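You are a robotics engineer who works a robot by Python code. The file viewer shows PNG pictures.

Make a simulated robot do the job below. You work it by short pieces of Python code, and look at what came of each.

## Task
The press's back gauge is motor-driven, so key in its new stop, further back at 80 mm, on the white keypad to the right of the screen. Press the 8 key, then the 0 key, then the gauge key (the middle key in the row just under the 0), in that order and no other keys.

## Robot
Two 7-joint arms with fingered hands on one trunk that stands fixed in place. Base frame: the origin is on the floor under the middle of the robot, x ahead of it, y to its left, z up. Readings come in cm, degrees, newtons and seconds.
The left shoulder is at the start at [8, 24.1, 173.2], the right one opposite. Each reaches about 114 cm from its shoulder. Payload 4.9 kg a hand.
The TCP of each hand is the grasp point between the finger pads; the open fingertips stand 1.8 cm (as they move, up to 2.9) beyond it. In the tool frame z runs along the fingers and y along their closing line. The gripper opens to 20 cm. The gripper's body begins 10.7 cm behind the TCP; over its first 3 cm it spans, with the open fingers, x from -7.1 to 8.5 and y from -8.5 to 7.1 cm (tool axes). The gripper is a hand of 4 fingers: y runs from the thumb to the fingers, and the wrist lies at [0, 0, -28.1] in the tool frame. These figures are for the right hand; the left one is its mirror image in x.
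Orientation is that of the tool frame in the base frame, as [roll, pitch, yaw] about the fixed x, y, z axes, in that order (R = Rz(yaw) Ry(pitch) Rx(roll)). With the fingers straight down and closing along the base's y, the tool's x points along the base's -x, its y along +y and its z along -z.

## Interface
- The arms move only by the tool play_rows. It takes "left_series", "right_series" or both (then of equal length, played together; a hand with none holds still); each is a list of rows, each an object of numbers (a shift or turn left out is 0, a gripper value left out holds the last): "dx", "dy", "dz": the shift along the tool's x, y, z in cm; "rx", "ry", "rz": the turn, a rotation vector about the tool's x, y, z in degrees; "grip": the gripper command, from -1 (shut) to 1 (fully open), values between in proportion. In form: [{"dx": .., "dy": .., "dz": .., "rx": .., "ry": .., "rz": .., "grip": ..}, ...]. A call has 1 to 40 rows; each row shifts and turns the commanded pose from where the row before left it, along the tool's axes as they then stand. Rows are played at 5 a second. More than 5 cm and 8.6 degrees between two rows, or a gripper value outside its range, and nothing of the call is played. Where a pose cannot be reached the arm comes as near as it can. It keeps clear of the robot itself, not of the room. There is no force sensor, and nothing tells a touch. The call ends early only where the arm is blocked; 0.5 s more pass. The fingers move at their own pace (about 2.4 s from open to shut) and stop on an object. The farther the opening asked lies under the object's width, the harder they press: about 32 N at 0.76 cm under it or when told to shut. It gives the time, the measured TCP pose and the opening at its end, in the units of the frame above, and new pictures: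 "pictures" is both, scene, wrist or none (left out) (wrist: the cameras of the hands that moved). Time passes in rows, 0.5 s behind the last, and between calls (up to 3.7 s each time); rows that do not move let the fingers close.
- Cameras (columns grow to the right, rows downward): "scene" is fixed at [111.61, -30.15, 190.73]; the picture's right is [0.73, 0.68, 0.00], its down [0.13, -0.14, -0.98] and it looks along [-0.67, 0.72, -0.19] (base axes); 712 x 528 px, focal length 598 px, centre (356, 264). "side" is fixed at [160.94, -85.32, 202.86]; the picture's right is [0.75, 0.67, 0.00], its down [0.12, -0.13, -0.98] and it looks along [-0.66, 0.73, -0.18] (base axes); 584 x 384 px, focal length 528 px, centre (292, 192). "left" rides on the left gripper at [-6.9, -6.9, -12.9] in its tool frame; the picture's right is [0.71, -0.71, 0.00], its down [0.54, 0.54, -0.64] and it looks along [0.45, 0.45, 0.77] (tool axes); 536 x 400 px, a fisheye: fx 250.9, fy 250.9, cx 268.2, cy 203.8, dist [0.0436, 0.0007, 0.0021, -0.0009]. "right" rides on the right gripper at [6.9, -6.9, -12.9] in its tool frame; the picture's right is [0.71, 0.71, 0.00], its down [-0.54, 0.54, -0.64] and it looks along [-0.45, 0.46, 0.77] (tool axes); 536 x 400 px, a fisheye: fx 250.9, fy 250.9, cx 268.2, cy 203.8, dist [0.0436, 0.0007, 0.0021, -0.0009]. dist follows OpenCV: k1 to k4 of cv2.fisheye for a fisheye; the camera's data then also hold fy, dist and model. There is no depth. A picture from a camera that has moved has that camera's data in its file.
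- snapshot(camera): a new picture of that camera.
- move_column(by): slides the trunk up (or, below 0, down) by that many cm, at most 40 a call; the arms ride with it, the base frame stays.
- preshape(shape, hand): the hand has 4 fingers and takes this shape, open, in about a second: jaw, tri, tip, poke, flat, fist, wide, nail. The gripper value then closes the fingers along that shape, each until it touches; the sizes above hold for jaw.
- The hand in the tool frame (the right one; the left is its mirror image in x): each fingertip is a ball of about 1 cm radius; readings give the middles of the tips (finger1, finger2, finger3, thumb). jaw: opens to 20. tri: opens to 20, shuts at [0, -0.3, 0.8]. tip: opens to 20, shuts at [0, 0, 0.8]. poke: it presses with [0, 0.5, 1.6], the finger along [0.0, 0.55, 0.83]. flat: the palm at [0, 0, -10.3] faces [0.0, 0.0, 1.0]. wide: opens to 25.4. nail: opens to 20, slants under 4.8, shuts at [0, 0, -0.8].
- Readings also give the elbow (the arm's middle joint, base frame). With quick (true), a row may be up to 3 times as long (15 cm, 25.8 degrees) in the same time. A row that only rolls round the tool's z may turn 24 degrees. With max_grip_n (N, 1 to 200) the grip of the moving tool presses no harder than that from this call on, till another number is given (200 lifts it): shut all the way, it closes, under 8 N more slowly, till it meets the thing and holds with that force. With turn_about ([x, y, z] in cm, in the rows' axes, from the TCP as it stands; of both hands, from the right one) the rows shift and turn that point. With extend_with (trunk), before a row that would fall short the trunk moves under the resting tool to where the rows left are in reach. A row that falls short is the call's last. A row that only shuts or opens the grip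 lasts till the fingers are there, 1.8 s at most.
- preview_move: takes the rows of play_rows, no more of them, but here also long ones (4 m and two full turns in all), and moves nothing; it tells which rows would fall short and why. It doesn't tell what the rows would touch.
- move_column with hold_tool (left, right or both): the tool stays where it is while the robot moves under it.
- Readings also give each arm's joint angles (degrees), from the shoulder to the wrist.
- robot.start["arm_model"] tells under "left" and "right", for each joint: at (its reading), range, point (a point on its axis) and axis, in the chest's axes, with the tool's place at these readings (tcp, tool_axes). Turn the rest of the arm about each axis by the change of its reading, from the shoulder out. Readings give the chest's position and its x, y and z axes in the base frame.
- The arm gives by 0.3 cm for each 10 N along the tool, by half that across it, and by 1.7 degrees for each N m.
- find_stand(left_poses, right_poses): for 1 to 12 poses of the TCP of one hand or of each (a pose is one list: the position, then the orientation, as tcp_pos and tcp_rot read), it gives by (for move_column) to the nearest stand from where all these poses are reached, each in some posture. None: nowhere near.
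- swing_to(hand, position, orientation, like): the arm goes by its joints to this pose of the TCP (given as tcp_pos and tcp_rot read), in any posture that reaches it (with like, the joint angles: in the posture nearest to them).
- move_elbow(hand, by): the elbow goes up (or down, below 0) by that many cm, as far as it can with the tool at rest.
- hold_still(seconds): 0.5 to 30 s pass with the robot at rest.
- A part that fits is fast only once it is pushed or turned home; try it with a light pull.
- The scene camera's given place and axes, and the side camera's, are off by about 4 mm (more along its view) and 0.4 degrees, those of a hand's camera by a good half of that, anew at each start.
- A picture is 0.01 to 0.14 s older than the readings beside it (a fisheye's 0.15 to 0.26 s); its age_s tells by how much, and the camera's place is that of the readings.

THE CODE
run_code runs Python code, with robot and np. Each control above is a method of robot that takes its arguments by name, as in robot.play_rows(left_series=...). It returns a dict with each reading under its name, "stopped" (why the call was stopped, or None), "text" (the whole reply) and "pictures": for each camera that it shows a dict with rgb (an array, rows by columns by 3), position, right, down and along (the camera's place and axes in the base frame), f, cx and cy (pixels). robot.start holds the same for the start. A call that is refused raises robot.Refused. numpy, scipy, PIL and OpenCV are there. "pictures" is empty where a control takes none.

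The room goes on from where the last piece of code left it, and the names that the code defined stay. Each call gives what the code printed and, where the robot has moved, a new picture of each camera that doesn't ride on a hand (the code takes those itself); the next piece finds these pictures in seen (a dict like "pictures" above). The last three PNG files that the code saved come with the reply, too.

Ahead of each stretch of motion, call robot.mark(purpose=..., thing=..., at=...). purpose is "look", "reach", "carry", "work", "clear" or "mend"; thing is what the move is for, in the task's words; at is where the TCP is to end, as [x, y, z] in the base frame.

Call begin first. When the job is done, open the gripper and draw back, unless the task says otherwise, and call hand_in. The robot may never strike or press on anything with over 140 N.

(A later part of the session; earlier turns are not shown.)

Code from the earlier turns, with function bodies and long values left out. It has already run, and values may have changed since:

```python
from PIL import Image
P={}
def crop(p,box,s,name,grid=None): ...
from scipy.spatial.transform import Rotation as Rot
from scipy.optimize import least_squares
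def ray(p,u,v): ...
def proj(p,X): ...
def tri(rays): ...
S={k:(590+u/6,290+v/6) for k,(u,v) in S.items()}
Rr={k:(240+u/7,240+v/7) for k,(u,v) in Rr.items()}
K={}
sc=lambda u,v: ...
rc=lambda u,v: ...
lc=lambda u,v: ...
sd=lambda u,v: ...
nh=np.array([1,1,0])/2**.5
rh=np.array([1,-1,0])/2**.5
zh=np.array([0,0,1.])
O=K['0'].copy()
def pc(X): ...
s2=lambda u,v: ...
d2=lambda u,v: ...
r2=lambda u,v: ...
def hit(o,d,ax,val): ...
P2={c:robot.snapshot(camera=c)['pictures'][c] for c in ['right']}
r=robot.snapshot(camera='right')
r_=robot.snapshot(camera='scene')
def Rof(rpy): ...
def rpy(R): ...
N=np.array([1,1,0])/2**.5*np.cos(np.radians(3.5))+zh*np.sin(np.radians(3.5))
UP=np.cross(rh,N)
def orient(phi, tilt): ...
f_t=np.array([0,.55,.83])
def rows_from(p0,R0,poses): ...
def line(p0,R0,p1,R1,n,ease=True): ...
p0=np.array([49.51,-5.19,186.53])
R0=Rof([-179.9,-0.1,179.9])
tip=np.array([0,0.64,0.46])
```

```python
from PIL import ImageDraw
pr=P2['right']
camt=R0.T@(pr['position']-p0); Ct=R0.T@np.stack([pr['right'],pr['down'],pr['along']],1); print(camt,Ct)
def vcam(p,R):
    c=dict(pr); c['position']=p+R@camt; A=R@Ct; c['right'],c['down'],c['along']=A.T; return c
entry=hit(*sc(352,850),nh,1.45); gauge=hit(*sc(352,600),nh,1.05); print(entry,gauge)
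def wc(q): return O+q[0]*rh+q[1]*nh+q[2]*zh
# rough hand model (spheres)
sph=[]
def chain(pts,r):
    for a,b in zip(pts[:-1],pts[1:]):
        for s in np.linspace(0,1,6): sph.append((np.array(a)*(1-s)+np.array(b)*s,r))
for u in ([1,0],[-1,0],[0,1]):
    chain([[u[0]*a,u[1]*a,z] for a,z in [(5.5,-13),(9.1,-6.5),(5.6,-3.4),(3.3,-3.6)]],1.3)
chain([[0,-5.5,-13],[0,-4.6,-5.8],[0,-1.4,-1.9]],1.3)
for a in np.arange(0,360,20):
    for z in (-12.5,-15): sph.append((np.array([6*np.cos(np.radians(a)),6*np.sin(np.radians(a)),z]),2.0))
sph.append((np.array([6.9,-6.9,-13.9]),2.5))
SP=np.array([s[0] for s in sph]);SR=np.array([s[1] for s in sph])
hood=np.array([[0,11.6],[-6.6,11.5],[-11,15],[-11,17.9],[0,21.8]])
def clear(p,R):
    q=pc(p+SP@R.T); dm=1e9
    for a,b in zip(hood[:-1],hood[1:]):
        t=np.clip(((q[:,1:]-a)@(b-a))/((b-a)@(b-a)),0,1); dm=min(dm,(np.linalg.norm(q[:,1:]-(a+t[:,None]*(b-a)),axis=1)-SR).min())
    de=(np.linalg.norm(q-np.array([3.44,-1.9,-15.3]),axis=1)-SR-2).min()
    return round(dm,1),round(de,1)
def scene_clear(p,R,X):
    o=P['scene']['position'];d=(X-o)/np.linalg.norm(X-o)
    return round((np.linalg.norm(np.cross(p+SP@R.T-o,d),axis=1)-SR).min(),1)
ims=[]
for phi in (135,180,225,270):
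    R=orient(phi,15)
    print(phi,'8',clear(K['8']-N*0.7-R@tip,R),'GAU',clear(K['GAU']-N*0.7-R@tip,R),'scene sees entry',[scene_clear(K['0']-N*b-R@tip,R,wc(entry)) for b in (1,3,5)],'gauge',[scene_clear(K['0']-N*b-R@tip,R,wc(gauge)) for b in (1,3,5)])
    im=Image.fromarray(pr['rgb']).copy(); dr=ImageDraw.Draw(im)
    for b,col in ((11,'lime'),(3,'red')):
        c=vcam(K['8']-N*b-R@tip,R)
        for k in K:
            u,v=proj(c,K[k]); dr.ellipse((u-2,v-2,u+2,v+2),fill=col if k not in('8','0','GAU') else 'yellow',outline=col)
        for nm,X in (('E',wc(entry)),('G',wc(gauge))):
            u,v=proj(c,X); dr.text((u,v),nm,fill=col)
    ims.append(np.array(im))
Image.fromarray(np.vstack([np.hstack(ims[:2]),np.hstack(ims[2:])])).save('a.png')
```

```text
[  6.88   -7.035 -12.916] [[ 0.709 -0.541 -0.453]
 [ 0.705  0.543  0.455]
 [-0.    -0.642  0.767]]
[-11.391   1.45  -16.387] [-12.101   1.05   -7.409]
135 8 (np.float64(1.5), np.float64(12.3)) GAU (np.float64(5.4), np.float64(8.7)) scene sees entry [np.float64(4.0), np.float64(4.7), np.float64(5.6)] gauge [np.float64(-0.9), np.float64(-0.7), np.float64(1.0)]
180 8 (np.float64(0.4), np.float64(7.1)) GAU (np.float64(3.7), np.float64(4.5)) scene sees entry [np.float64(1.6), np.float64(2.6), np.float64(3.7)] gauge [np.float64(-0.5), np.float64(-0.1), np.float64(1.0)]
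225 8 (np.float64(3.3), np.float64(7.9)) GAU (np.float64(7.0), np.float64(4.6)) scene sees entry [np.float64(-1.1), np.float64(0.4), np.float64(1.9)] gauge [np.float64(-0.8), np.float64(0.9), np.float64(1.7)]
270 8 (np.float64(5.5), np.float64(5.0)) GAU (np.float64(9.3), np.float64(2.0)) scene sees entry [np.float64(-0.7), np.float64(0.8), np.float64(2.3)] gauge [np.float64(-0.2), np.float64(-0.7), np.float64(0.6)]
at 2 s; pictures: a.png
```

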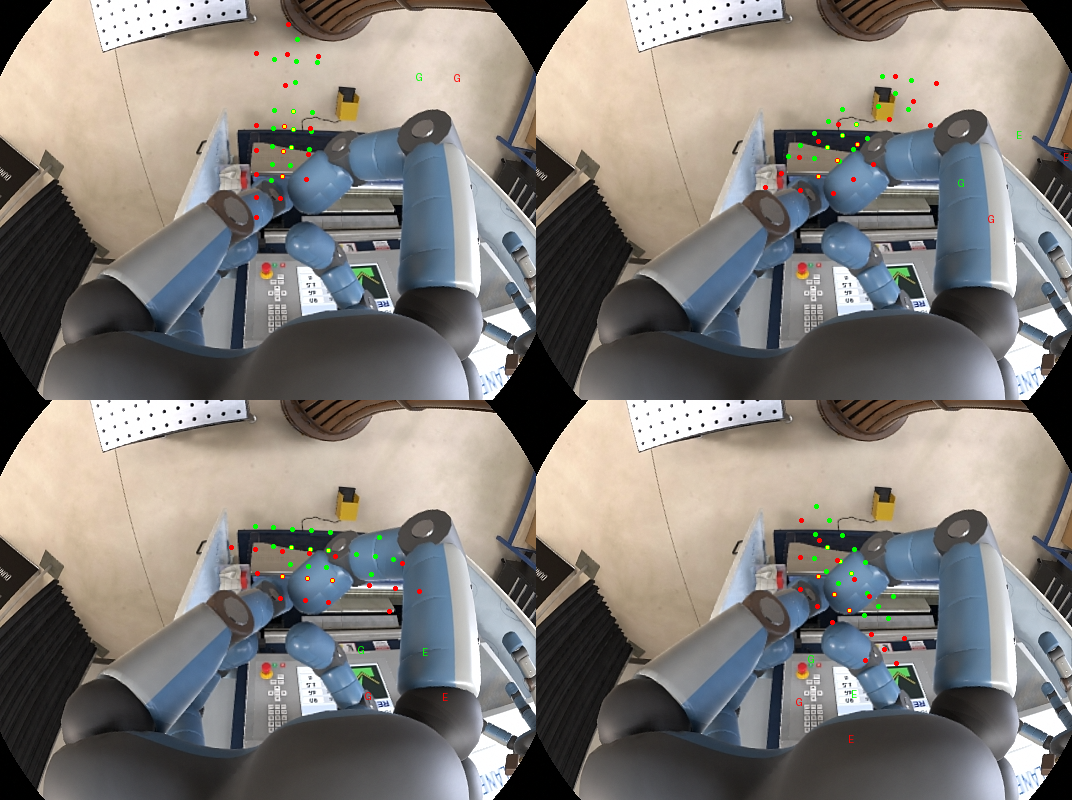

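```python
def orient2(phi,yaw,pitch):
    return Rot.from_rotvec(UP*np.radians(-yaw)).as_matrix()@Rot.from_rotvec(rh*np.radians(pitch)).as_matrix()@orient(phi,0)
for phi,yaw,pitch in [(135,15,0),(135,15,3),(135,12,0),(130,15,0),(135,18,2),(135,15,-3)]:
    R=orient2(phi,yaw,pitch)
    q=(SP[:18*3]@R.T)@N+SR[:54]
    print(phi,yaw,pitch,'slant',np.degrees(np.arccos(R@f_t@N/np.linalg.norm(f_t))).round(1),'8',clear(K['8']-N*0.7-R@tip,R),'GAU',clear(K['GAU']-N*0.7-R@tip,R),'other fingers behind',(R@tip@N+1-q.max()).round(1),'entry',scene_clear(K['0']-N*3-R@tip,R,wc(entry)),rpy(R))
RW=orient2(135,15,1)
p1=K['8']-N*10-RW@tip
poses=line(p0,R0,p1,RW,16)
rows=rows_from(p0,R0,poses)
print(max(np.linalg.norm([r['dx'],r['dy'],r['dz']]) for r in rows),max(np.linalg.norm([r['rx'],r['ry'],r['rz']]) for r in rows))
print([clear(*q)[0] for q in poses])
print(robot.preview_move(right_series=rows)['text'])
```

```text
135 15 0 slant 25.0 8 (np.float64(2.6), np.float64(10.8)) GAU (np.float64(6.5), np.float64(7.5)) other fingers behind 2.5 entry 4.1 [ 85.298  43.997 116.703]
135 15 3 slant 27.7 8 (np.float64(3.0), np.float64(10.0)) GAU (np.float64(6.9), np.float64(7.1)) other fingers behind 2.3 entry 3.7 [ 81.151  43.746 113.781]
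135 12 0 slant 26.3 8 (np.float64(2.6), np.float64(10.6)) GAU (np.float64(6.5), np.float64(7.4)) other fingers behind 2.7 entry 3.8 [ 85.224  44.172 119.647]
130 15 0 slant 26.2 8 (np.float64(2.1), np.float64(10.8)) GAU (np.float64(6.0), np.float64(7.2)) other fingers behind 2.4 entry 4.0 [ 85.648  39.012 117.23 ]
135 18 2 slant 25.8 8 (np.float64(2.8), np.float64(10.5)) GAU (np.float64(6.7), np.float64(7.3)) other fingers behind 2.1 entry 4.1 [ 82.623  43.676 111.822]
135 15 -3 slant 22.3 8 (np.float64(2.2), np.float64(11.5)) GAU (np.float64(6.1), np.float64(7.9)) other fingers behind 2.3 entry 4.4 [ 89.47   44.093 119.652]
4.384078273225859 7.644515493524751
[np.float64(42.2), np.float64(40.3), np.float64(38.0), np.float64(35.4), np.float64(32.6), np.float64(29.6), np.float64(26.4), np.float64(22.9), np.float64(19.5), np.float64(16.2), np.float64(13.3), np.float64(11.0), np.float64(9.5), np.float64(8.6), np.float64(8.1), np.float64(8.0)]
every row is in reach
right fingertips at the last pose, as now bent (base frame): [[79.5, 32.5, 163.6], [79.3, 32.3, 168.2], [81.5, 28.1, 168.1], [83.8, 32.7, 166.6]]
at 2 s; pictures: scene, side
```

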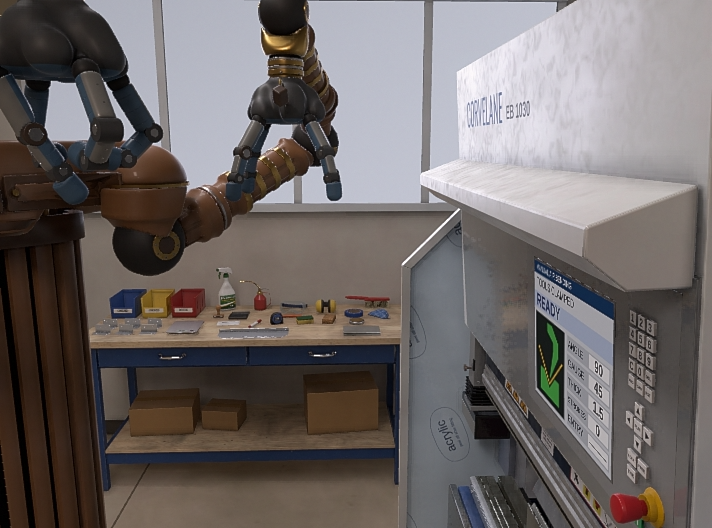

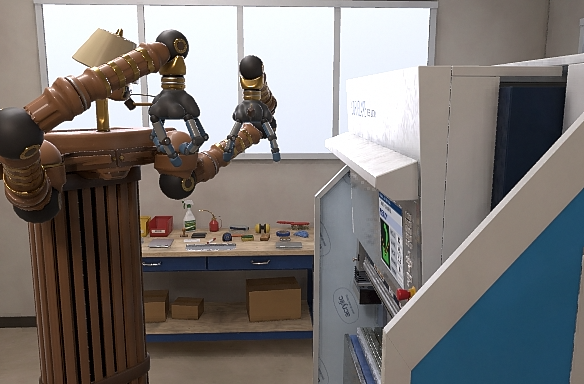

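```python
p1=K['8']-N*10-RW@tip
robot.mark(purpose="reach",thing="8 key",at=[float(x) for x in p1.round(1)])
r=robot.play_rows(right_series=rows,pictures="both")
print(r['text']); cmd=(p1.copy(),RW.copy()); print('cmd',p1,rpy(RW))
r1=r
P3={c:robot.snapshot(camera=c)['pictures'][c] for c in ['right','scene','side']}
crop(P3["right"],(0,0,536,400),2,"a.png")
crop(P3["right"],(220,10,380,210),6,"b.png")
crop(P3["scene"],(480,260,712,480),5,"c.png")
```

```text
time: 5.9
left_tcp_pos: [32.96, 37.51, 183.72]
left_tcp_rot: [-179.9, -0.1, -180.0]
left_gripper_width: 20.0
left_shape: jaw
left_fingertips: [[-10.97, -0.02, 0.8], [0.0, 11.04, 0.84], [10.99, 0.02, 0.72], [0.01, -10.97, 0.79]]
left_joint angles: [91.6, 109.9, -37.3, 124.5, -39.0, 115.0, -35.0]
left_elbow: [9.36, 65.08, 191.43]
right_tcp_pos: [83.54, 32.11, 166.23]
right_tcp_rot: [83.7, 44.0, 115.9]
right_gripper_width: 0.0
right_shape: poke
right_fingertips: [[3.44, -0.04, -3.78], [0.0, 3.43, -3.85], [-3.35, 0.02, -3.78], [-0.03, 0.07, 0.85]]
right_joint angles: [4.3, 76.4, -87.0, 90.9, -17.2, -55.5, 45.2]
right_elbow: [51.61, -23.27, 163.02]
right joints allow a turn about the tool's z of: [300.0, -270.0]
trunk travel left (down, up): [-75.0, 9.0]
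chest position: [0.69, 0.53, 173.17]
chest axes: [[1.0, 0.0, -0.0038], [0.0, 1.0, -0.0027], [0.0038, 0.0027, 1.0]]
cmd [ 83.823  32.306 166.083] [ 83.912  43.93  115.725]
at 6 s; pictures: scene, side, a.png, b.png, c.png
```

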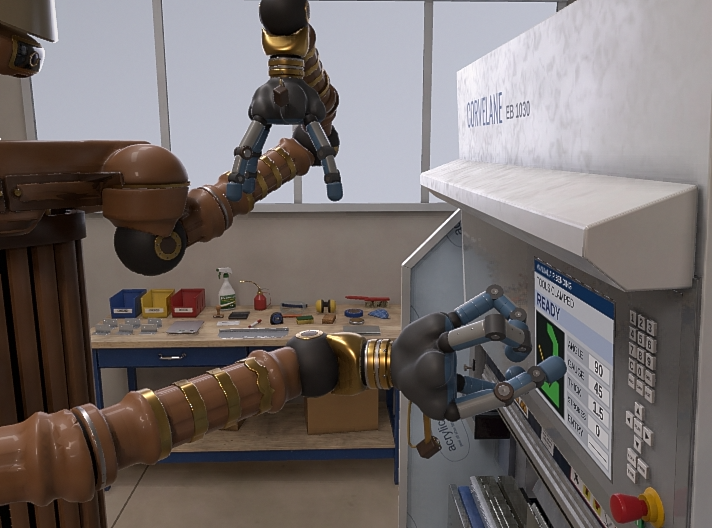

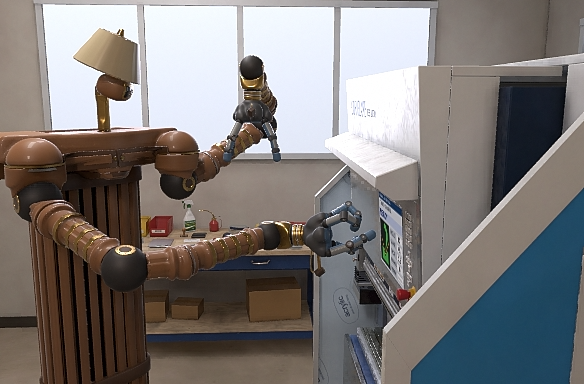

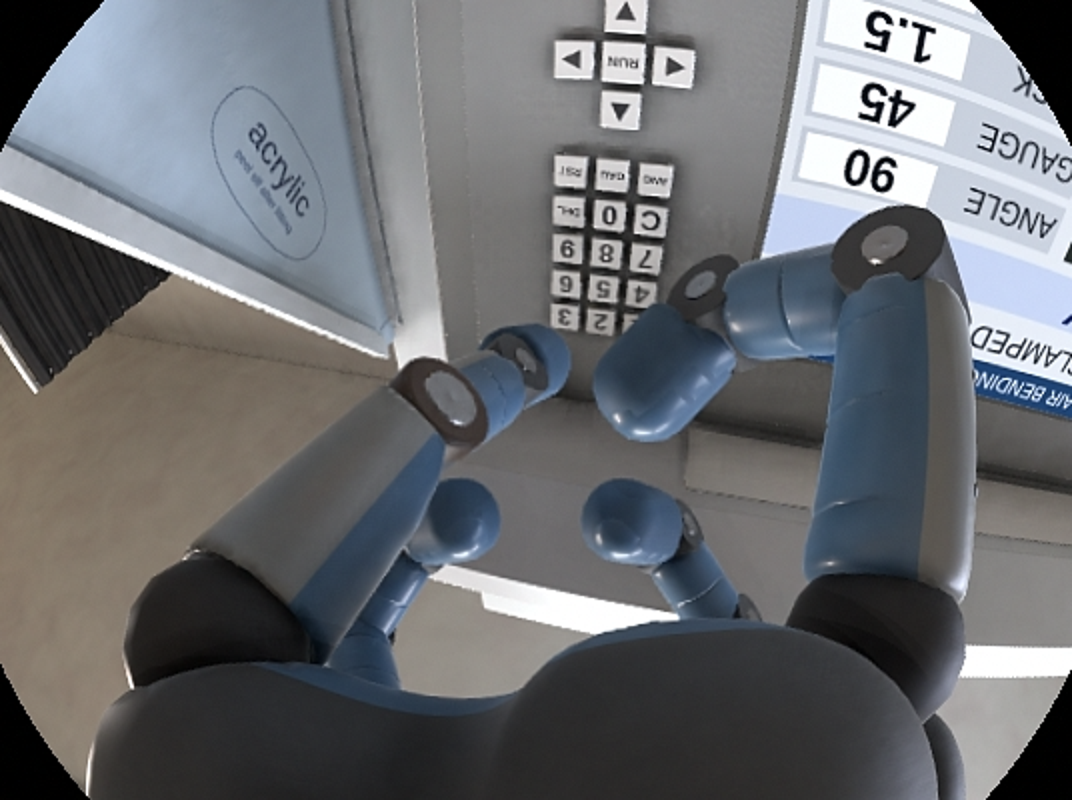

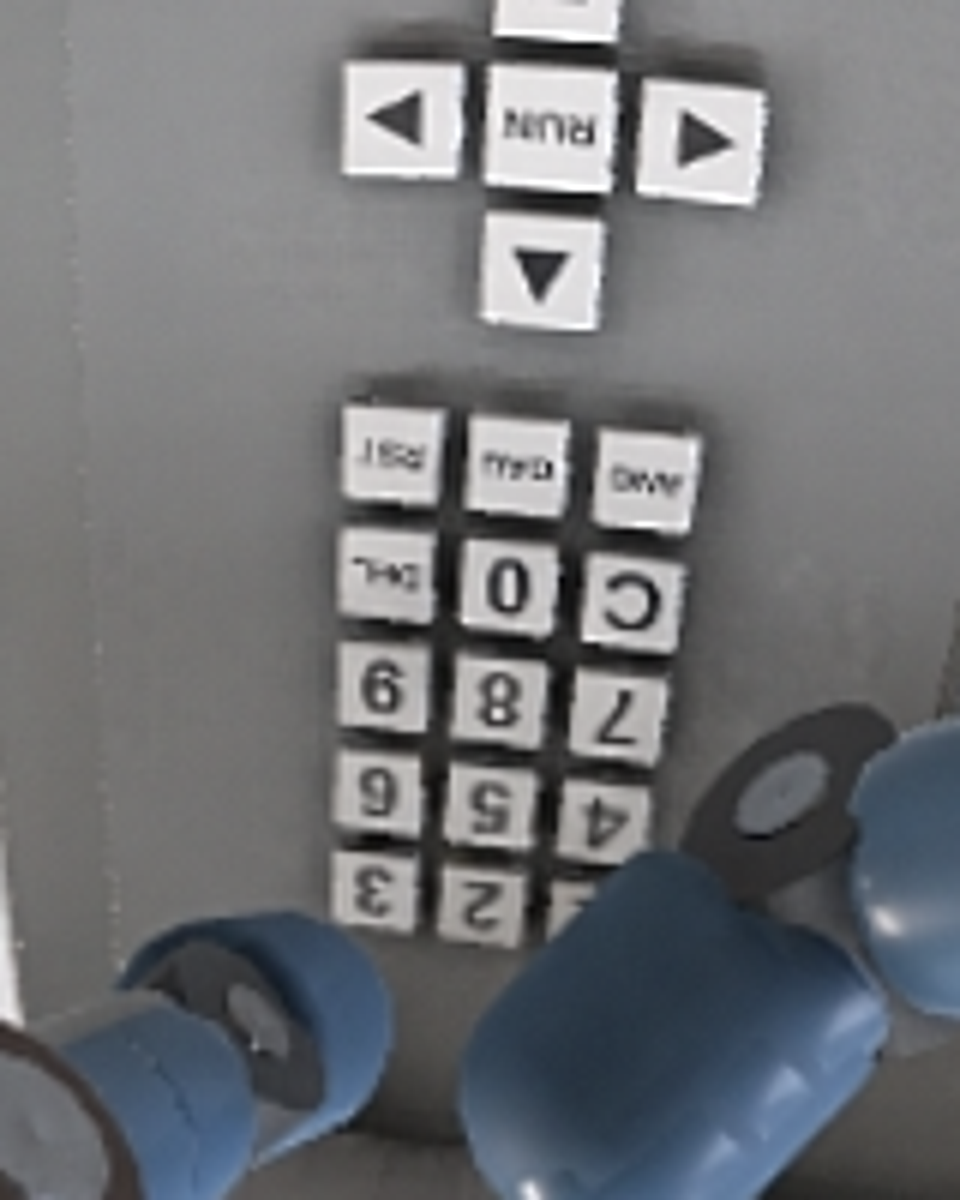

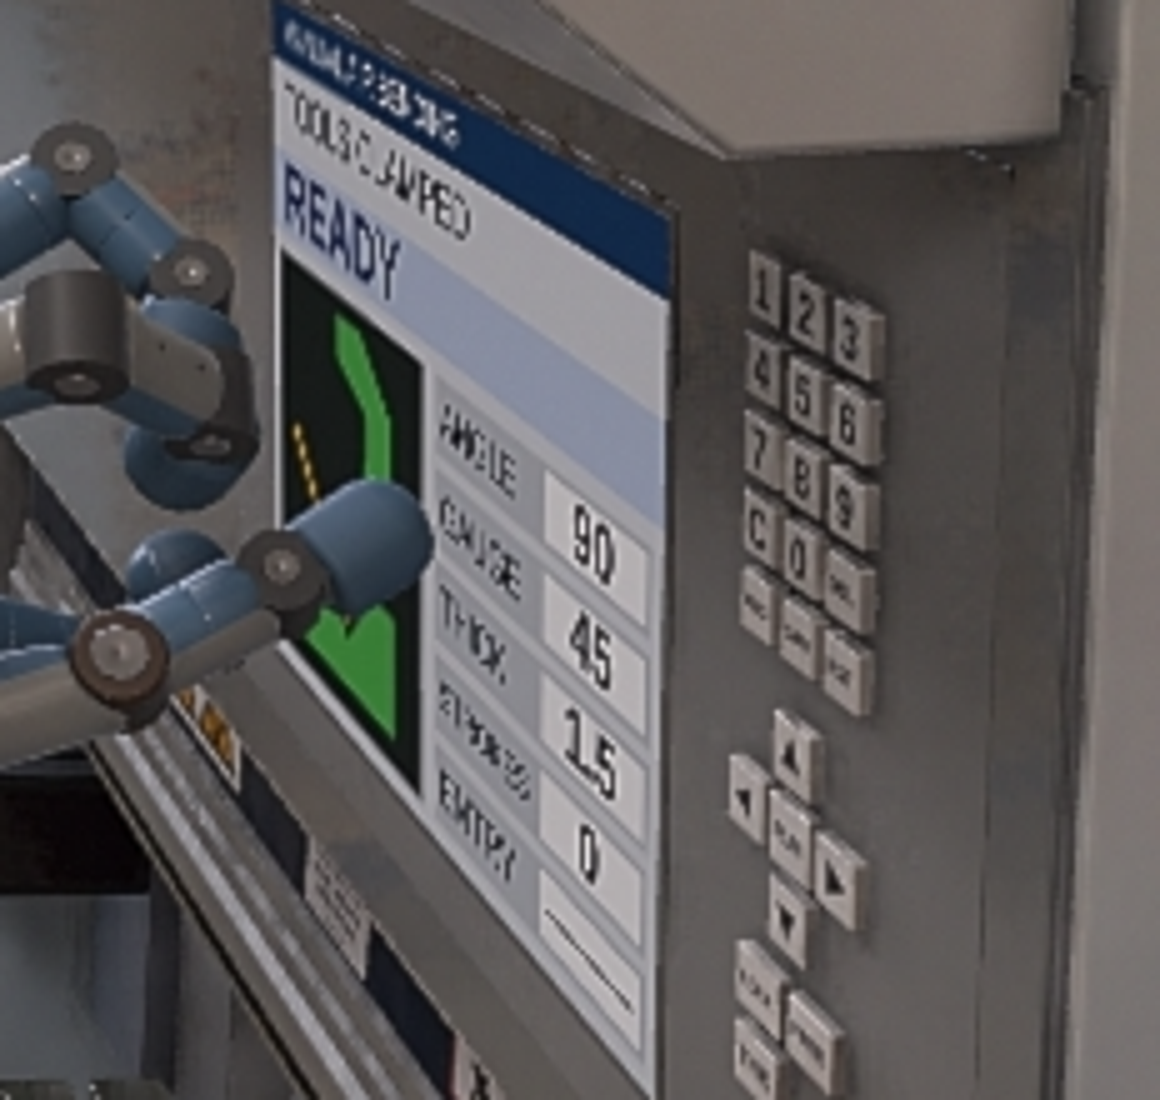

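```python
W={'right':(403,119),'RUN':(550,129),'left':(701,142),'up':(543,271),'THK':(392,455),'GAU':(517,467),'ANG':(646,481),'DEL':(386,575),'0':(508,588),'C':(632,603),'9':(383,687),'8':(499,701),'7':(619,717),'6':(378,793),'5':(490,806),'4':(604,821),'3':(374,892),'2':(481,906)}
W={k:(220+u/6,10+v/6) for k,(u,v) in W.items()}
K2={}
for k in W:
    X,e=tri([ray(P['scene'],*S[k]),ray(P3['right'],*W[k])]); K2[k]=X
    s=''
    if k in Rr:
        X2,e2=tri([ray(P['right'],*Rr[k]),ray(P3['right'],*W[k])]); s=(pc(X2),e2,pc(K[k]))
    print(k,pc(X),e,s)
def tcp(r): return np.array(r['right_tcp_pos']),Rof(r['right_tcp_rot'])
def overlay(p,box,s,name,r,keys=None,rad=1.0):
    im=Image.fromarray(p["rgb"]).crop(box).resize(((box[2]-box[0])*s,(box[3]-box[1])*s),Image.BICUBIC); dr=ImageDraw.Draw(im)
    pp,RR=tcp(r)
    for t in r['right_fingertips']:
        c=pp+RR@np.array(t); d=c-p['position']; d/=np.linalg.norm(d); a=np.cross(d,[0,0,1]);a/=np.linalg.norm(a);b=np.cross(d,a)
        q=(proj(p,np.array([c+rad*(a*np.cos(w)+b*np.sin(w)) for w in np.linspace(0,2*np.pi,40)]))-box[:2])*s
        dr.line([tuple(x) for x in q],fill='red',width=1); u,v=(proj(p,c)-box[:2])*s; dr.ellipse((u-2,v-2,u+2,v+2),fill='red')
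    for k,X in (keys or {}).items():
        u,v=(proj(p,X)-box[:2])*s; dr.ellipse((u-3,v-3,u+3,v+3),fill='lime')
    im.save(name)
overlay(P3['right'],(190,60,390,300),5,'a.png',r1,K)
overlay(P3['scene'],(470,280,590,410),9,'b.png',r1)
overlay(P3['side'],(330,195,390,260),14,'c.png',r1)
```

```text
right [ 1.539  0.772 -7.362] [0.06, 0.06] (array([ 1.877,  1.254, -7.427]), [0.22, 0.22], array([ 2.092,  0.432, -7.018]))
RUN [-0.6    0.783 -7.325] [0.08, 0.08] (array([-0.284,  1.184, -7.401]), [0.24, 0.24], array([-0.025,  0.426, -6.981]))
left [-2.746  0.776 -7.351] [0.07, 0.07] (array([-2.423,  1.104, -7.415]), [0.29, 0.29], array([-2.094,  0.385, -6.987]))
up [-0.619  0.66  -5.212] [0.06, 0.06] (array([-0.275,  1.047, -5.242]), [0.28, 0.28], array([ 0.025,  0.272, -4.856]))
THK [ 1.544  0.393 -2.152] [0.04, 0.04] (array([ 1.837,  0.814, -2.093]), [0.19, 0.19], array([ 2.036,  0.109, -1.844]))
GAU [-0.422  0.41  -2.159] [0.03, 0.03] (array([-0.193,  0.787, -2.092]), [0.17, 0.17], array([ 0.009,  0.178, -1.885]))
ANG [-2.43   0.422 -2.165] [0.04, 0.04] (array([-2.168,  0.703, -2.14 ]), [0.24, 0.24], array([-1.893,  0.117, -1.882]))
DEL [ 1.577  0.234 -0.162] [0.02, 0.02] (array([ 1.834,  0.455, -0.125]), [0.21, 0.21], array([ 2.041, -0.037,  0.051]))
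0 [-0.418  0.235 -0.177] [0.01, 0.01] (array([-0.205,  0.387, -0.152]), [0.19, 0.19], array([0., 0., 0.]))
C [-2.418  0.286 -0.166] [0.02, 0.02] (array([-2.173,  0.412, -0.155]), [0.24, 0.24], array([-1.913,  0.002,  0.035]))
9 [1.556 0.09  1.822] [0.01, 0.01] (array([1.826, 0.308, 1.884]), [0.23, 0.23], array([ 2.052, -0.191,  2.037]))
8 [-0.418  0.107  1.822] [0.01, 0.01] (array([-0.204,  0.289,  1.88 ]), [0.19, 0.19], array([ 0.003, -0.12 ,  2.008]))
7 [-2.43   0.146  1.829] [0.01, 0.01] (array([-2.187,  0.311,  1.882]), [0.24, 0.24], array([-1.92 , -0.121,  2.036]))
6 [ 1.567 -0.055  3.833] [0.01, 0.01] (array([1.841, 0.214, 3.954]), [0.22, 0.22], array([ 2.066, -0.32 ,  4.067]))
5 [-0.411 -0.029  3.792] [0.0, 0.0] (array([-0.201,  0.194,  3.906]), [0.19, 0.19], array([ 0.007, -0.232,  3.989]))
4 [-2.408  0.018  3.799] [0.01, 0.01] 
3 [ 1.577 -0.222  5.783] [0.04, 0.04] (array([1.843, 0.066, 5.997]), [0.23, 0.23], array([ 2.08 , -0.434,  6.017]))
2 [-0.408 -0.188  5.797] [0.02, 0.02]
at 6 s; pictures: a.png, b.png, c.png
```

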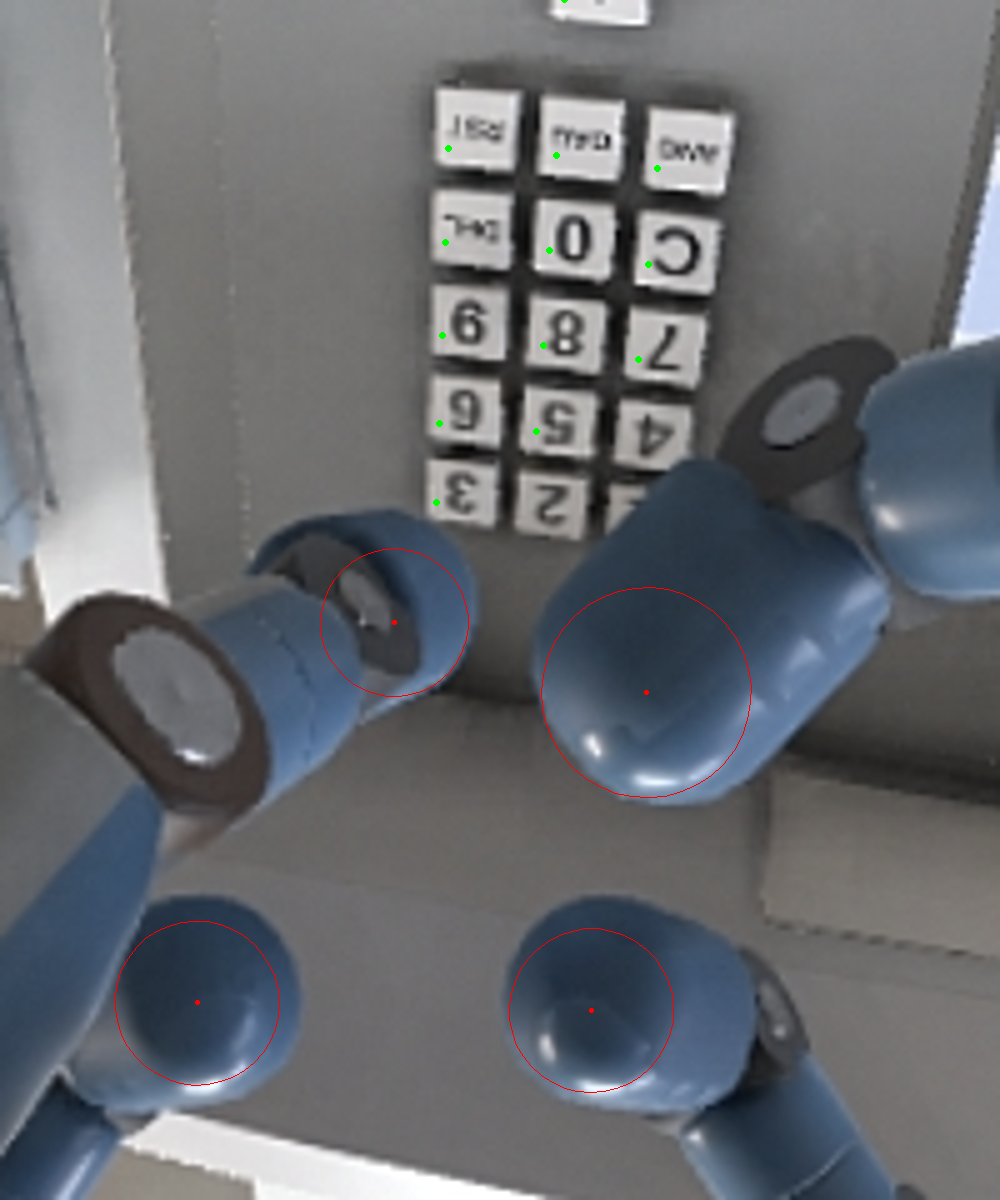

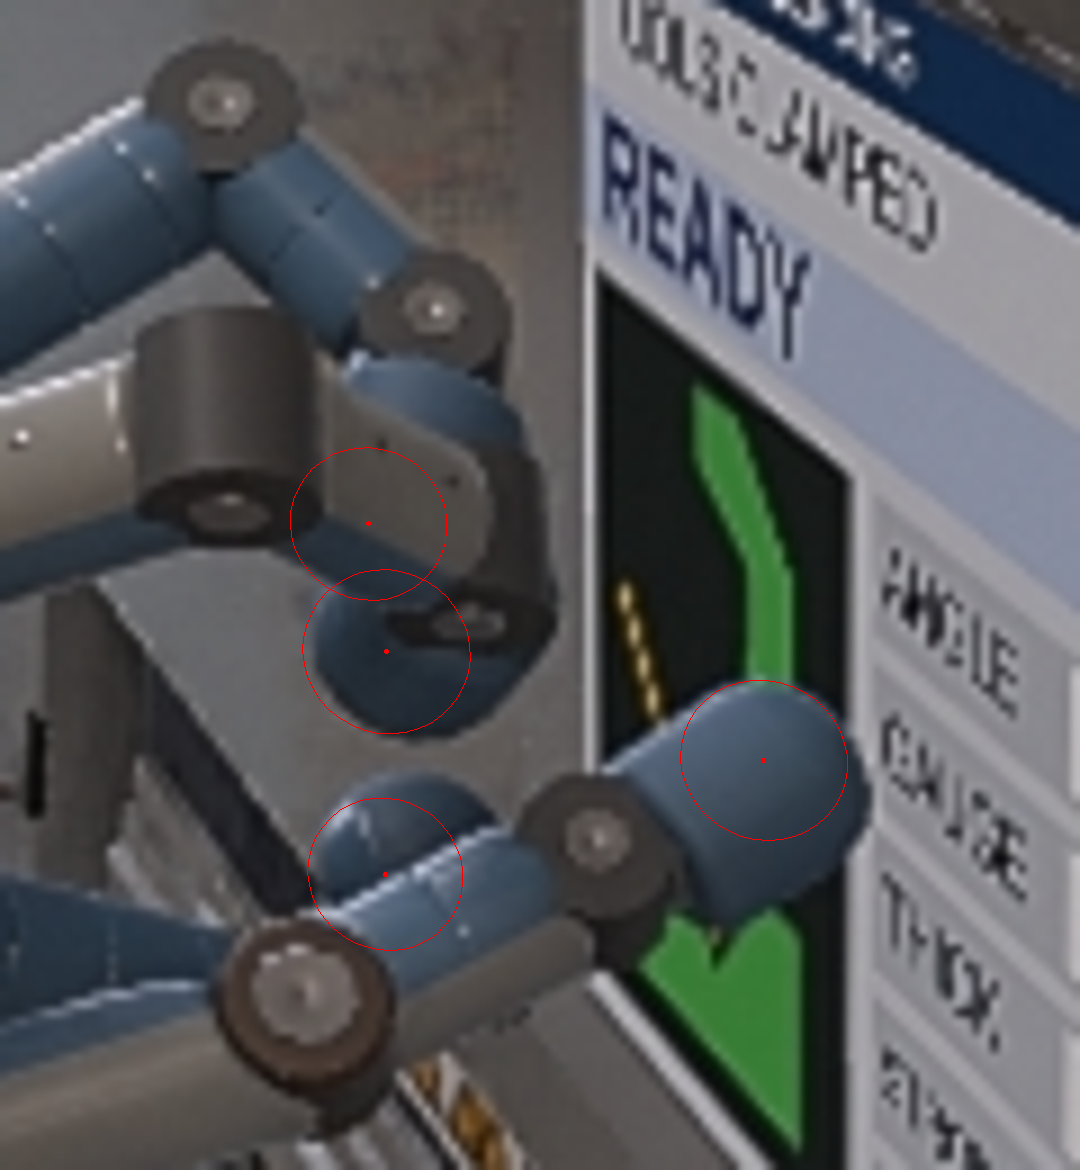

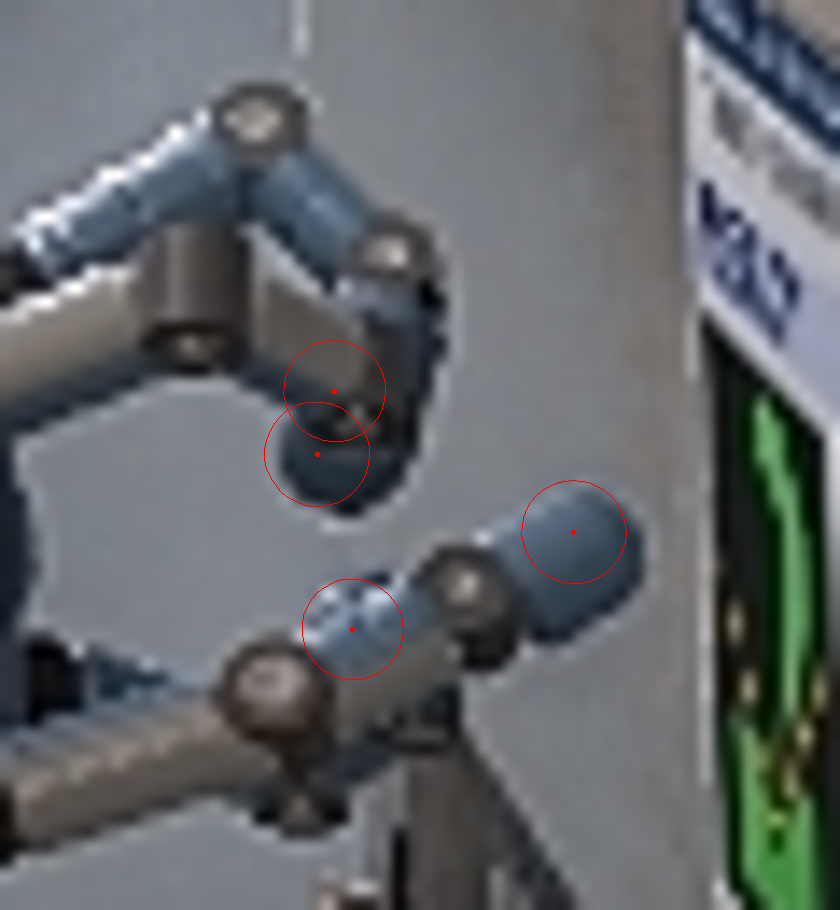

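```python
pp,RR=tcp(r1)
for c in (r1['pictures']['right'],P3['right']):
    print(RR.T@(c['position']-pp),(RR.T@np.stack([c['right'],c['down'],c['along']],1)).T.ravel(),c['position'])
ps,Rs=np.array(robot.start['right_tcp_pos']),Rof(robot.start['right_tcp_rot'])
print(Rs.T@(P['right']['position']-ps),P['right']['position'],P2['right']['position'])
grid={'1':(-1,3),'2':(0,3),'3':(1,3),'4':(-1,2),'5':(0,2),'6':(1,2),'7':(-1,1),'8':(0,1),'9':(1,1),'C':(-1,0),'0':(0,0),'DEL':(1,0),'ANG':(-1,-1),'GAU':(0,-1),'THK':(1,-1)}
def pert(c,x):
    c=dict(c); A=np.stack([c['right'],c['down'],c['along']],1); c['position']=c['position']+A@x[:3]
    A=A@Rot.from_rotvec(x[3:6],degrees=True).as_matrix(); c['right'],c['down'],c['along']=A.T; return c
def model(x):
    G=Rot.from_rotvec(x[3:6],degrees=True).as_matrix(); o=O+x[0]*rh+x[1]*nh+x[2]*zh
    a,b=G@rh,G@UP
    M={k:o+x[6]*(i*a+j*b) for k,(i,j) in grid.items()}
    for k,(i,j) in {'up':(0,1),'RUN':(0,0),'down':(0,-1),'left':(-1,0),'right':(1,0)}.items():
        M[k]=o+x[7]*b+x[8]*(i*a+j*b)
    return M,G@N
thumb1=pp+RR@np.array([0,0.03,0.82])
def res(x,extra=[]):
    M,_=model(x); out=[]
    cs=pert(P['scene'],x[9:15]); c0_=pert(pert(P['right'],x[15:21]),x[21:27]); c1=pert(pert(P3['right'],x[15:21]),x[27:33])
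    for c,D,sg in ((cs,S,.5),(c0_,Rr,.4),(c1,W,.3)):
        for k in D: out+=list((proj(c,M[k])-D[k])/sg)
    out+=list(x[9:12]/np.array([.3,.3,.6]))+list(x[12:15]/.3)+list(x[15:18]/.15)+list(x[18:21]/.2)
    out+=list(x[21:24]/.05)+list(x[24:27]/.08)+list(x[27:30]/.05)+list(x[30:33]/.08)
    out+=list((proj(cs,thumb1)-np.array([470+772/9,280+770/9]))/1.2)
    mid=(proj(c1,pp+RR@np.array([0,3.41,-3.8]))+proj(c1,pp+RR@np.array([-3.38,0,-3.8])))/2
    out+=[(mid[0]-(190+402/5))/.7,(mid[1]-(60+1003/5))/1.5]
    return np.array(out)
x0=np.zeros(33);x0[6]=2;x0[7]=-7.1;x0[8]=2.13
sol=least_squares(res,x0);x=sol.x;print(x,sol.cost); cov=np.linalg.inv(sol.jac.T@sol.jac);print('sd',np.sqrt(np.diag(cov))[:9])
M,N2=model(x);print({k:M[k] for k in('8','0','GAU')},N2,N)
```

```text
[  6.936  -6.979 -12.946] [ 0.709  0.705  0.001 -0.539  0.543 -0.644 -0.455  0.456  0.765] [ 73.01  26.09 155.4 ]
[  6.936  -6.979 -12.946] [ 0.709  0.705  0.001 -0.539  0.543 -0.644 -0.455  0.456  0.765] [ 73.01  26.09 155.4 ]
[  6.93   -7.225 -12.945] [ 42.61 -12.36 199.47] [ 42.64 -12.19 199.47]
[-0.378  0.147 -0.132  0.768 -0.031 -0.856  1.987 -7.177  2.126 -0.307 -0.097 -0.492 -0.064 -0.008 -0.083 -0.143  0.065  0.17   0.088  0.31  -0.069  0.021
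 -0.002  0.003  0.006  0.067 -0.026 -0.037  0.009  0.016  0.008 -0.018  0.015] 37.355885038444434
sd [0.067 0.116 0.103 0.232 0.233 0.436 0.012 0.043 0.019]
{'8': array([ 90.856,  40.309, 167.029]), '0': array([ 90.944,  40.42 , 165.046]), 'GAU': array([ 91.033,  40.531, 163.064])} [0.716 0.694 0.071] [0.706 0.706 0.061]
at 6 s; pictures: none, as the robot has not moved
```

```python
Nn=N2/np.linalg.norm(N2); Rn=np.cross(Nn,zh);Rn/=np.linalg.norm(Rn);Un=np.cross(Rn,Nn)
tipc=np.array([0,0.04,0.82])
def rel(r,key,t=None):
    pp,RR=tcp(r); d=pp+RR@(np.array(r['right_fingertips'][3]) if t is None else t)-M[key]; return np.array([d@Rn,d@Nn,d@Un])
def shifts(RR,ds):
    out=[]
    for d in ds:
        t=RR.T@(d[0]*Rn+d[1]*Nn+d[2]*Un); out.append(dict(dx=float(t[0]),dy=float(t[1]),dz=float(t[2])))
    return out
cur=rel(r1,'8',tipc); print(cur)
D=np.array([0,-2.1,0])-cur
w=np.array([.14,.22,.24,.2,.13,.07])
pp,RR=tcp(r1)
robot.mark(purpose="reach",thing="8 key",at=[float(v) for v in (M['8']-2.1*Nn-RR@tipc).round(1)])
r2_=robot.play_rows(right_series=shifts(RR,[D*k for k in w]),pictures="both")
print(r2_['text']); print(rel(r2_,'8'))
P4={c:robot.snapshot(camera=c)['pictures'][c] for c in ['right','scene','side']}
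overlay(P4['right'],(190,60,390,260),5,'a.png',r2_,M)
overlay(P4['scene'],(560,260,690,410),8,'b.png',r2_,M)
crop(P4['side'],(340,170,430,270),10,'c.png')
```

```text
[  0.962 -10.186   0.016]
time: 7.7
left_tcp_pos: [32.91, 37.6, 183.62]
left_tcp_rot: [-179.9, -0.1, -180.0]
left_gripper_width: 20.0
left_shape: jaw
left_fingertips: [[-10.97, -0.02, 0.8], [0.0, 11.04, 0.84], [10.99, 0.02, 0.72], [0.01, -10.97, 0.79]]
left_joint angles: [91.6, 109.9, -37.3, 124.8, -39.0, 114.8, -34.8]
left_elbow: [9.48, 65.35, 191.7]
right_tcp_pos: [88.81, 38.36, 166.77]
right_tcp_rot: [83.7, 44.0, 115.9]
right_gripper_width: 0.0
right_shape: poke
right_fingertips: [[3.44, -0.04, -3.78], [0.0, 3.43, -3.85], [-3.35, 0.02, -3.78], [-0.03, 0.07, 0.85]]
right_joint angles: [-5.8, 78.1, -84.3, 72.6, -18.0, -47.4, 47.9]
right_elbow: [51.17, -15.62, 164.47]
right joints allow a turn about the tool's z of: [360.0, -270.0]
trunk travel left (down, up): [-75.0, 9.0]
chest position: [0.64, 0.47, 173.4]
chest axes: [[1.0, 0.0, -0.0038], [0.0, 1.0, -0.0029], [0.0038, 0.0029, 1.0]]
[ 0.15  -2.005  0.021]
at 8 s; pictures: scene, side, a.png, b.png, c.png
```

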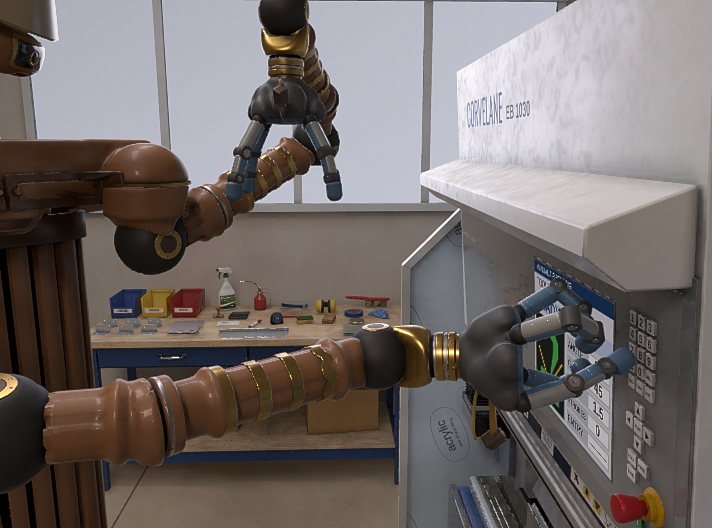

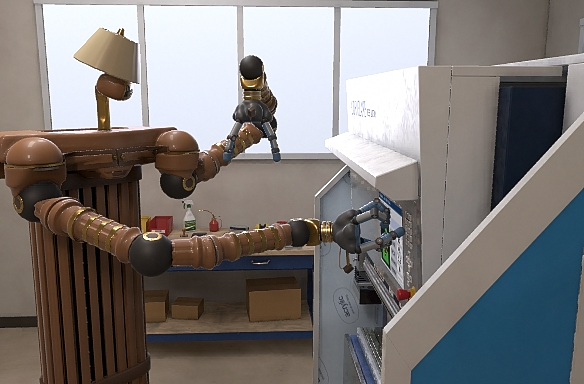

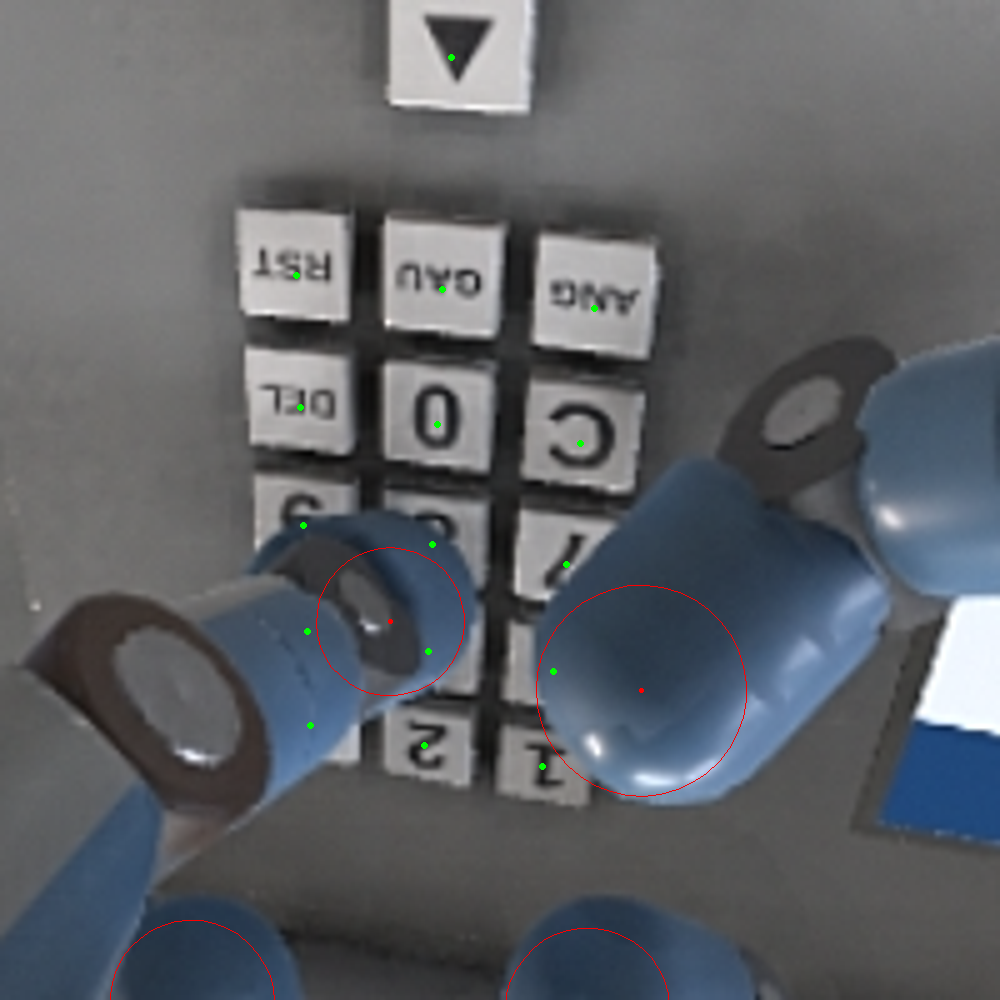

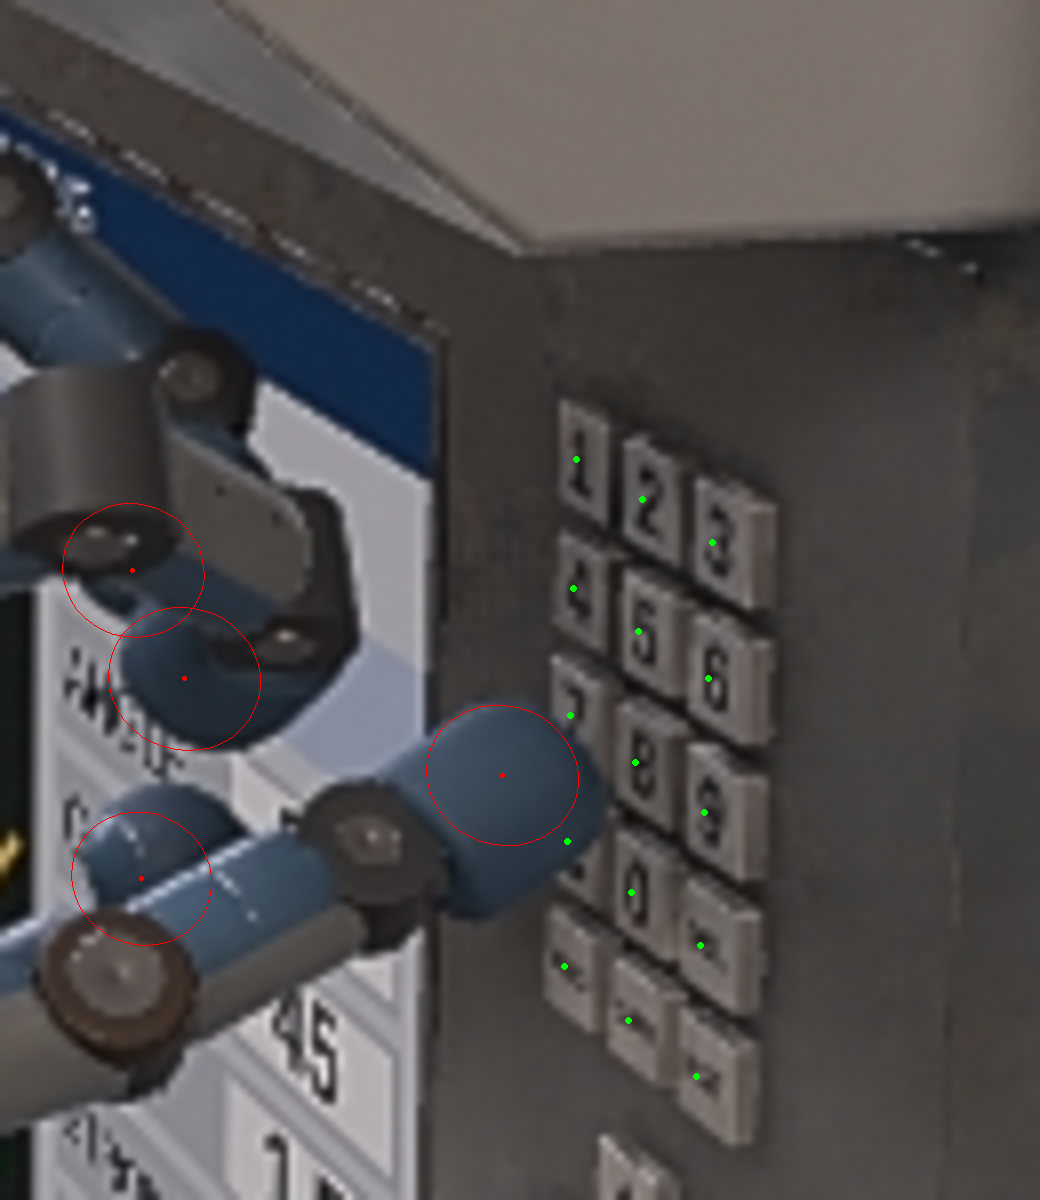

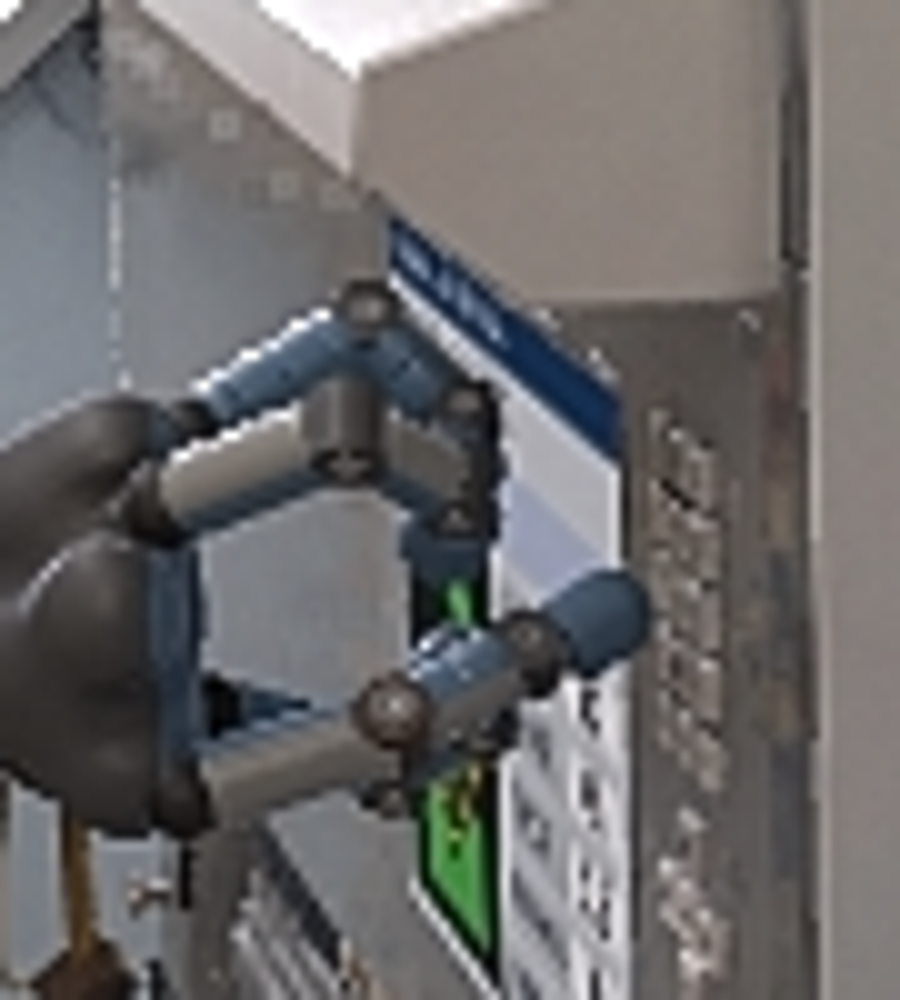

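```python
def field(p): return p['rgb'][436:472,587:610].astype(float).mean(2)
def changed(a,b): return int((np.abs(field(a)-field(b))>45).sum())
print('noise',changed(P4['scene'],P3['scene']),changed(P4['scene'],P['scene']))
AIM=np.array([-0.06,0,0.06])
def at(key,n_): return [float(v) for v in (M[key]+n_*Nn-RW@tipc).round(1)]
def press(r,key,depth=-0.58):
    cur=rel(r,key,tipc); D=AIM+np.array([0,depth,0])-cur
    ds=[np.array([D[0],D[1]*.4,D[2]]),np.array([0,D[1]*.3,0]),np.array([0,D[1]*.2,0]),np.array([0,D[1]*.1,0])]
    robot.mark(purpose="work",thing={'GAU':'gauge'}.get(key,key)+" key",at=at(key,depth))
    return robot.play_rows(right_series=shifts(tcp(r)[1],ds),pictures="both"),D
def onto(r,key,nxt,back):
    step=np.array([(M[nxt]-M[key])@Rn,0,(M[nxt]-M[key])@Un])
    ds=[np.array([0,-back*.45,0]),np.array([0,-back*.45,0]),np.array([0,-back*.1,0])+step*.3,step*.45,step*.25]
    robot.mark(purpose="reach",thing={'GAU':'gauge'}.get(nxt,nxt)+" key",at=at(nxt,-2.1))
    return robot.play_rows(right_series=shifts(tcp(r)[1],ds),pictures="both")
ra,D=press(r2_,'8')
ch=changed(ra['pictures']['scene'],P4['scene'])
print('pressed',ra['stopped'],rel(ra,'8'),ra['right_fingertips'][3],'changed',ch)
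rb=None
if ch>=12:
    rb=onto(ra,'8','0',1.52); print('before 0',rb['stopped'],rel(rb,'0'),rb['right_fingertips'][3],rb['time'])
crop(ra['pictures']['scene'],(540,280,680,490),6,'a.png')
if rb:
    crop(rb['pictures']['scene'],(540,280,680,490),6,'b.png')
    overlay(rb['pictures']['right'],(190,60,390,260),5,'c.png',rb,M)
else: overlay(ra['pictures']['right'],(190,60,390,260),5,'c.png',ra,M)
```

```text
noise 0 0
pressed None [-0.207 -1.193 -0.043] [-0.01, 0.16, 0.65] changed 48
before 0 None [ 0.039 -2.223 -0.164] [0.08, -0.07, 0.77] 10.6
at 11 s; pictures: scene, side, a.png, b.png, c.png
```

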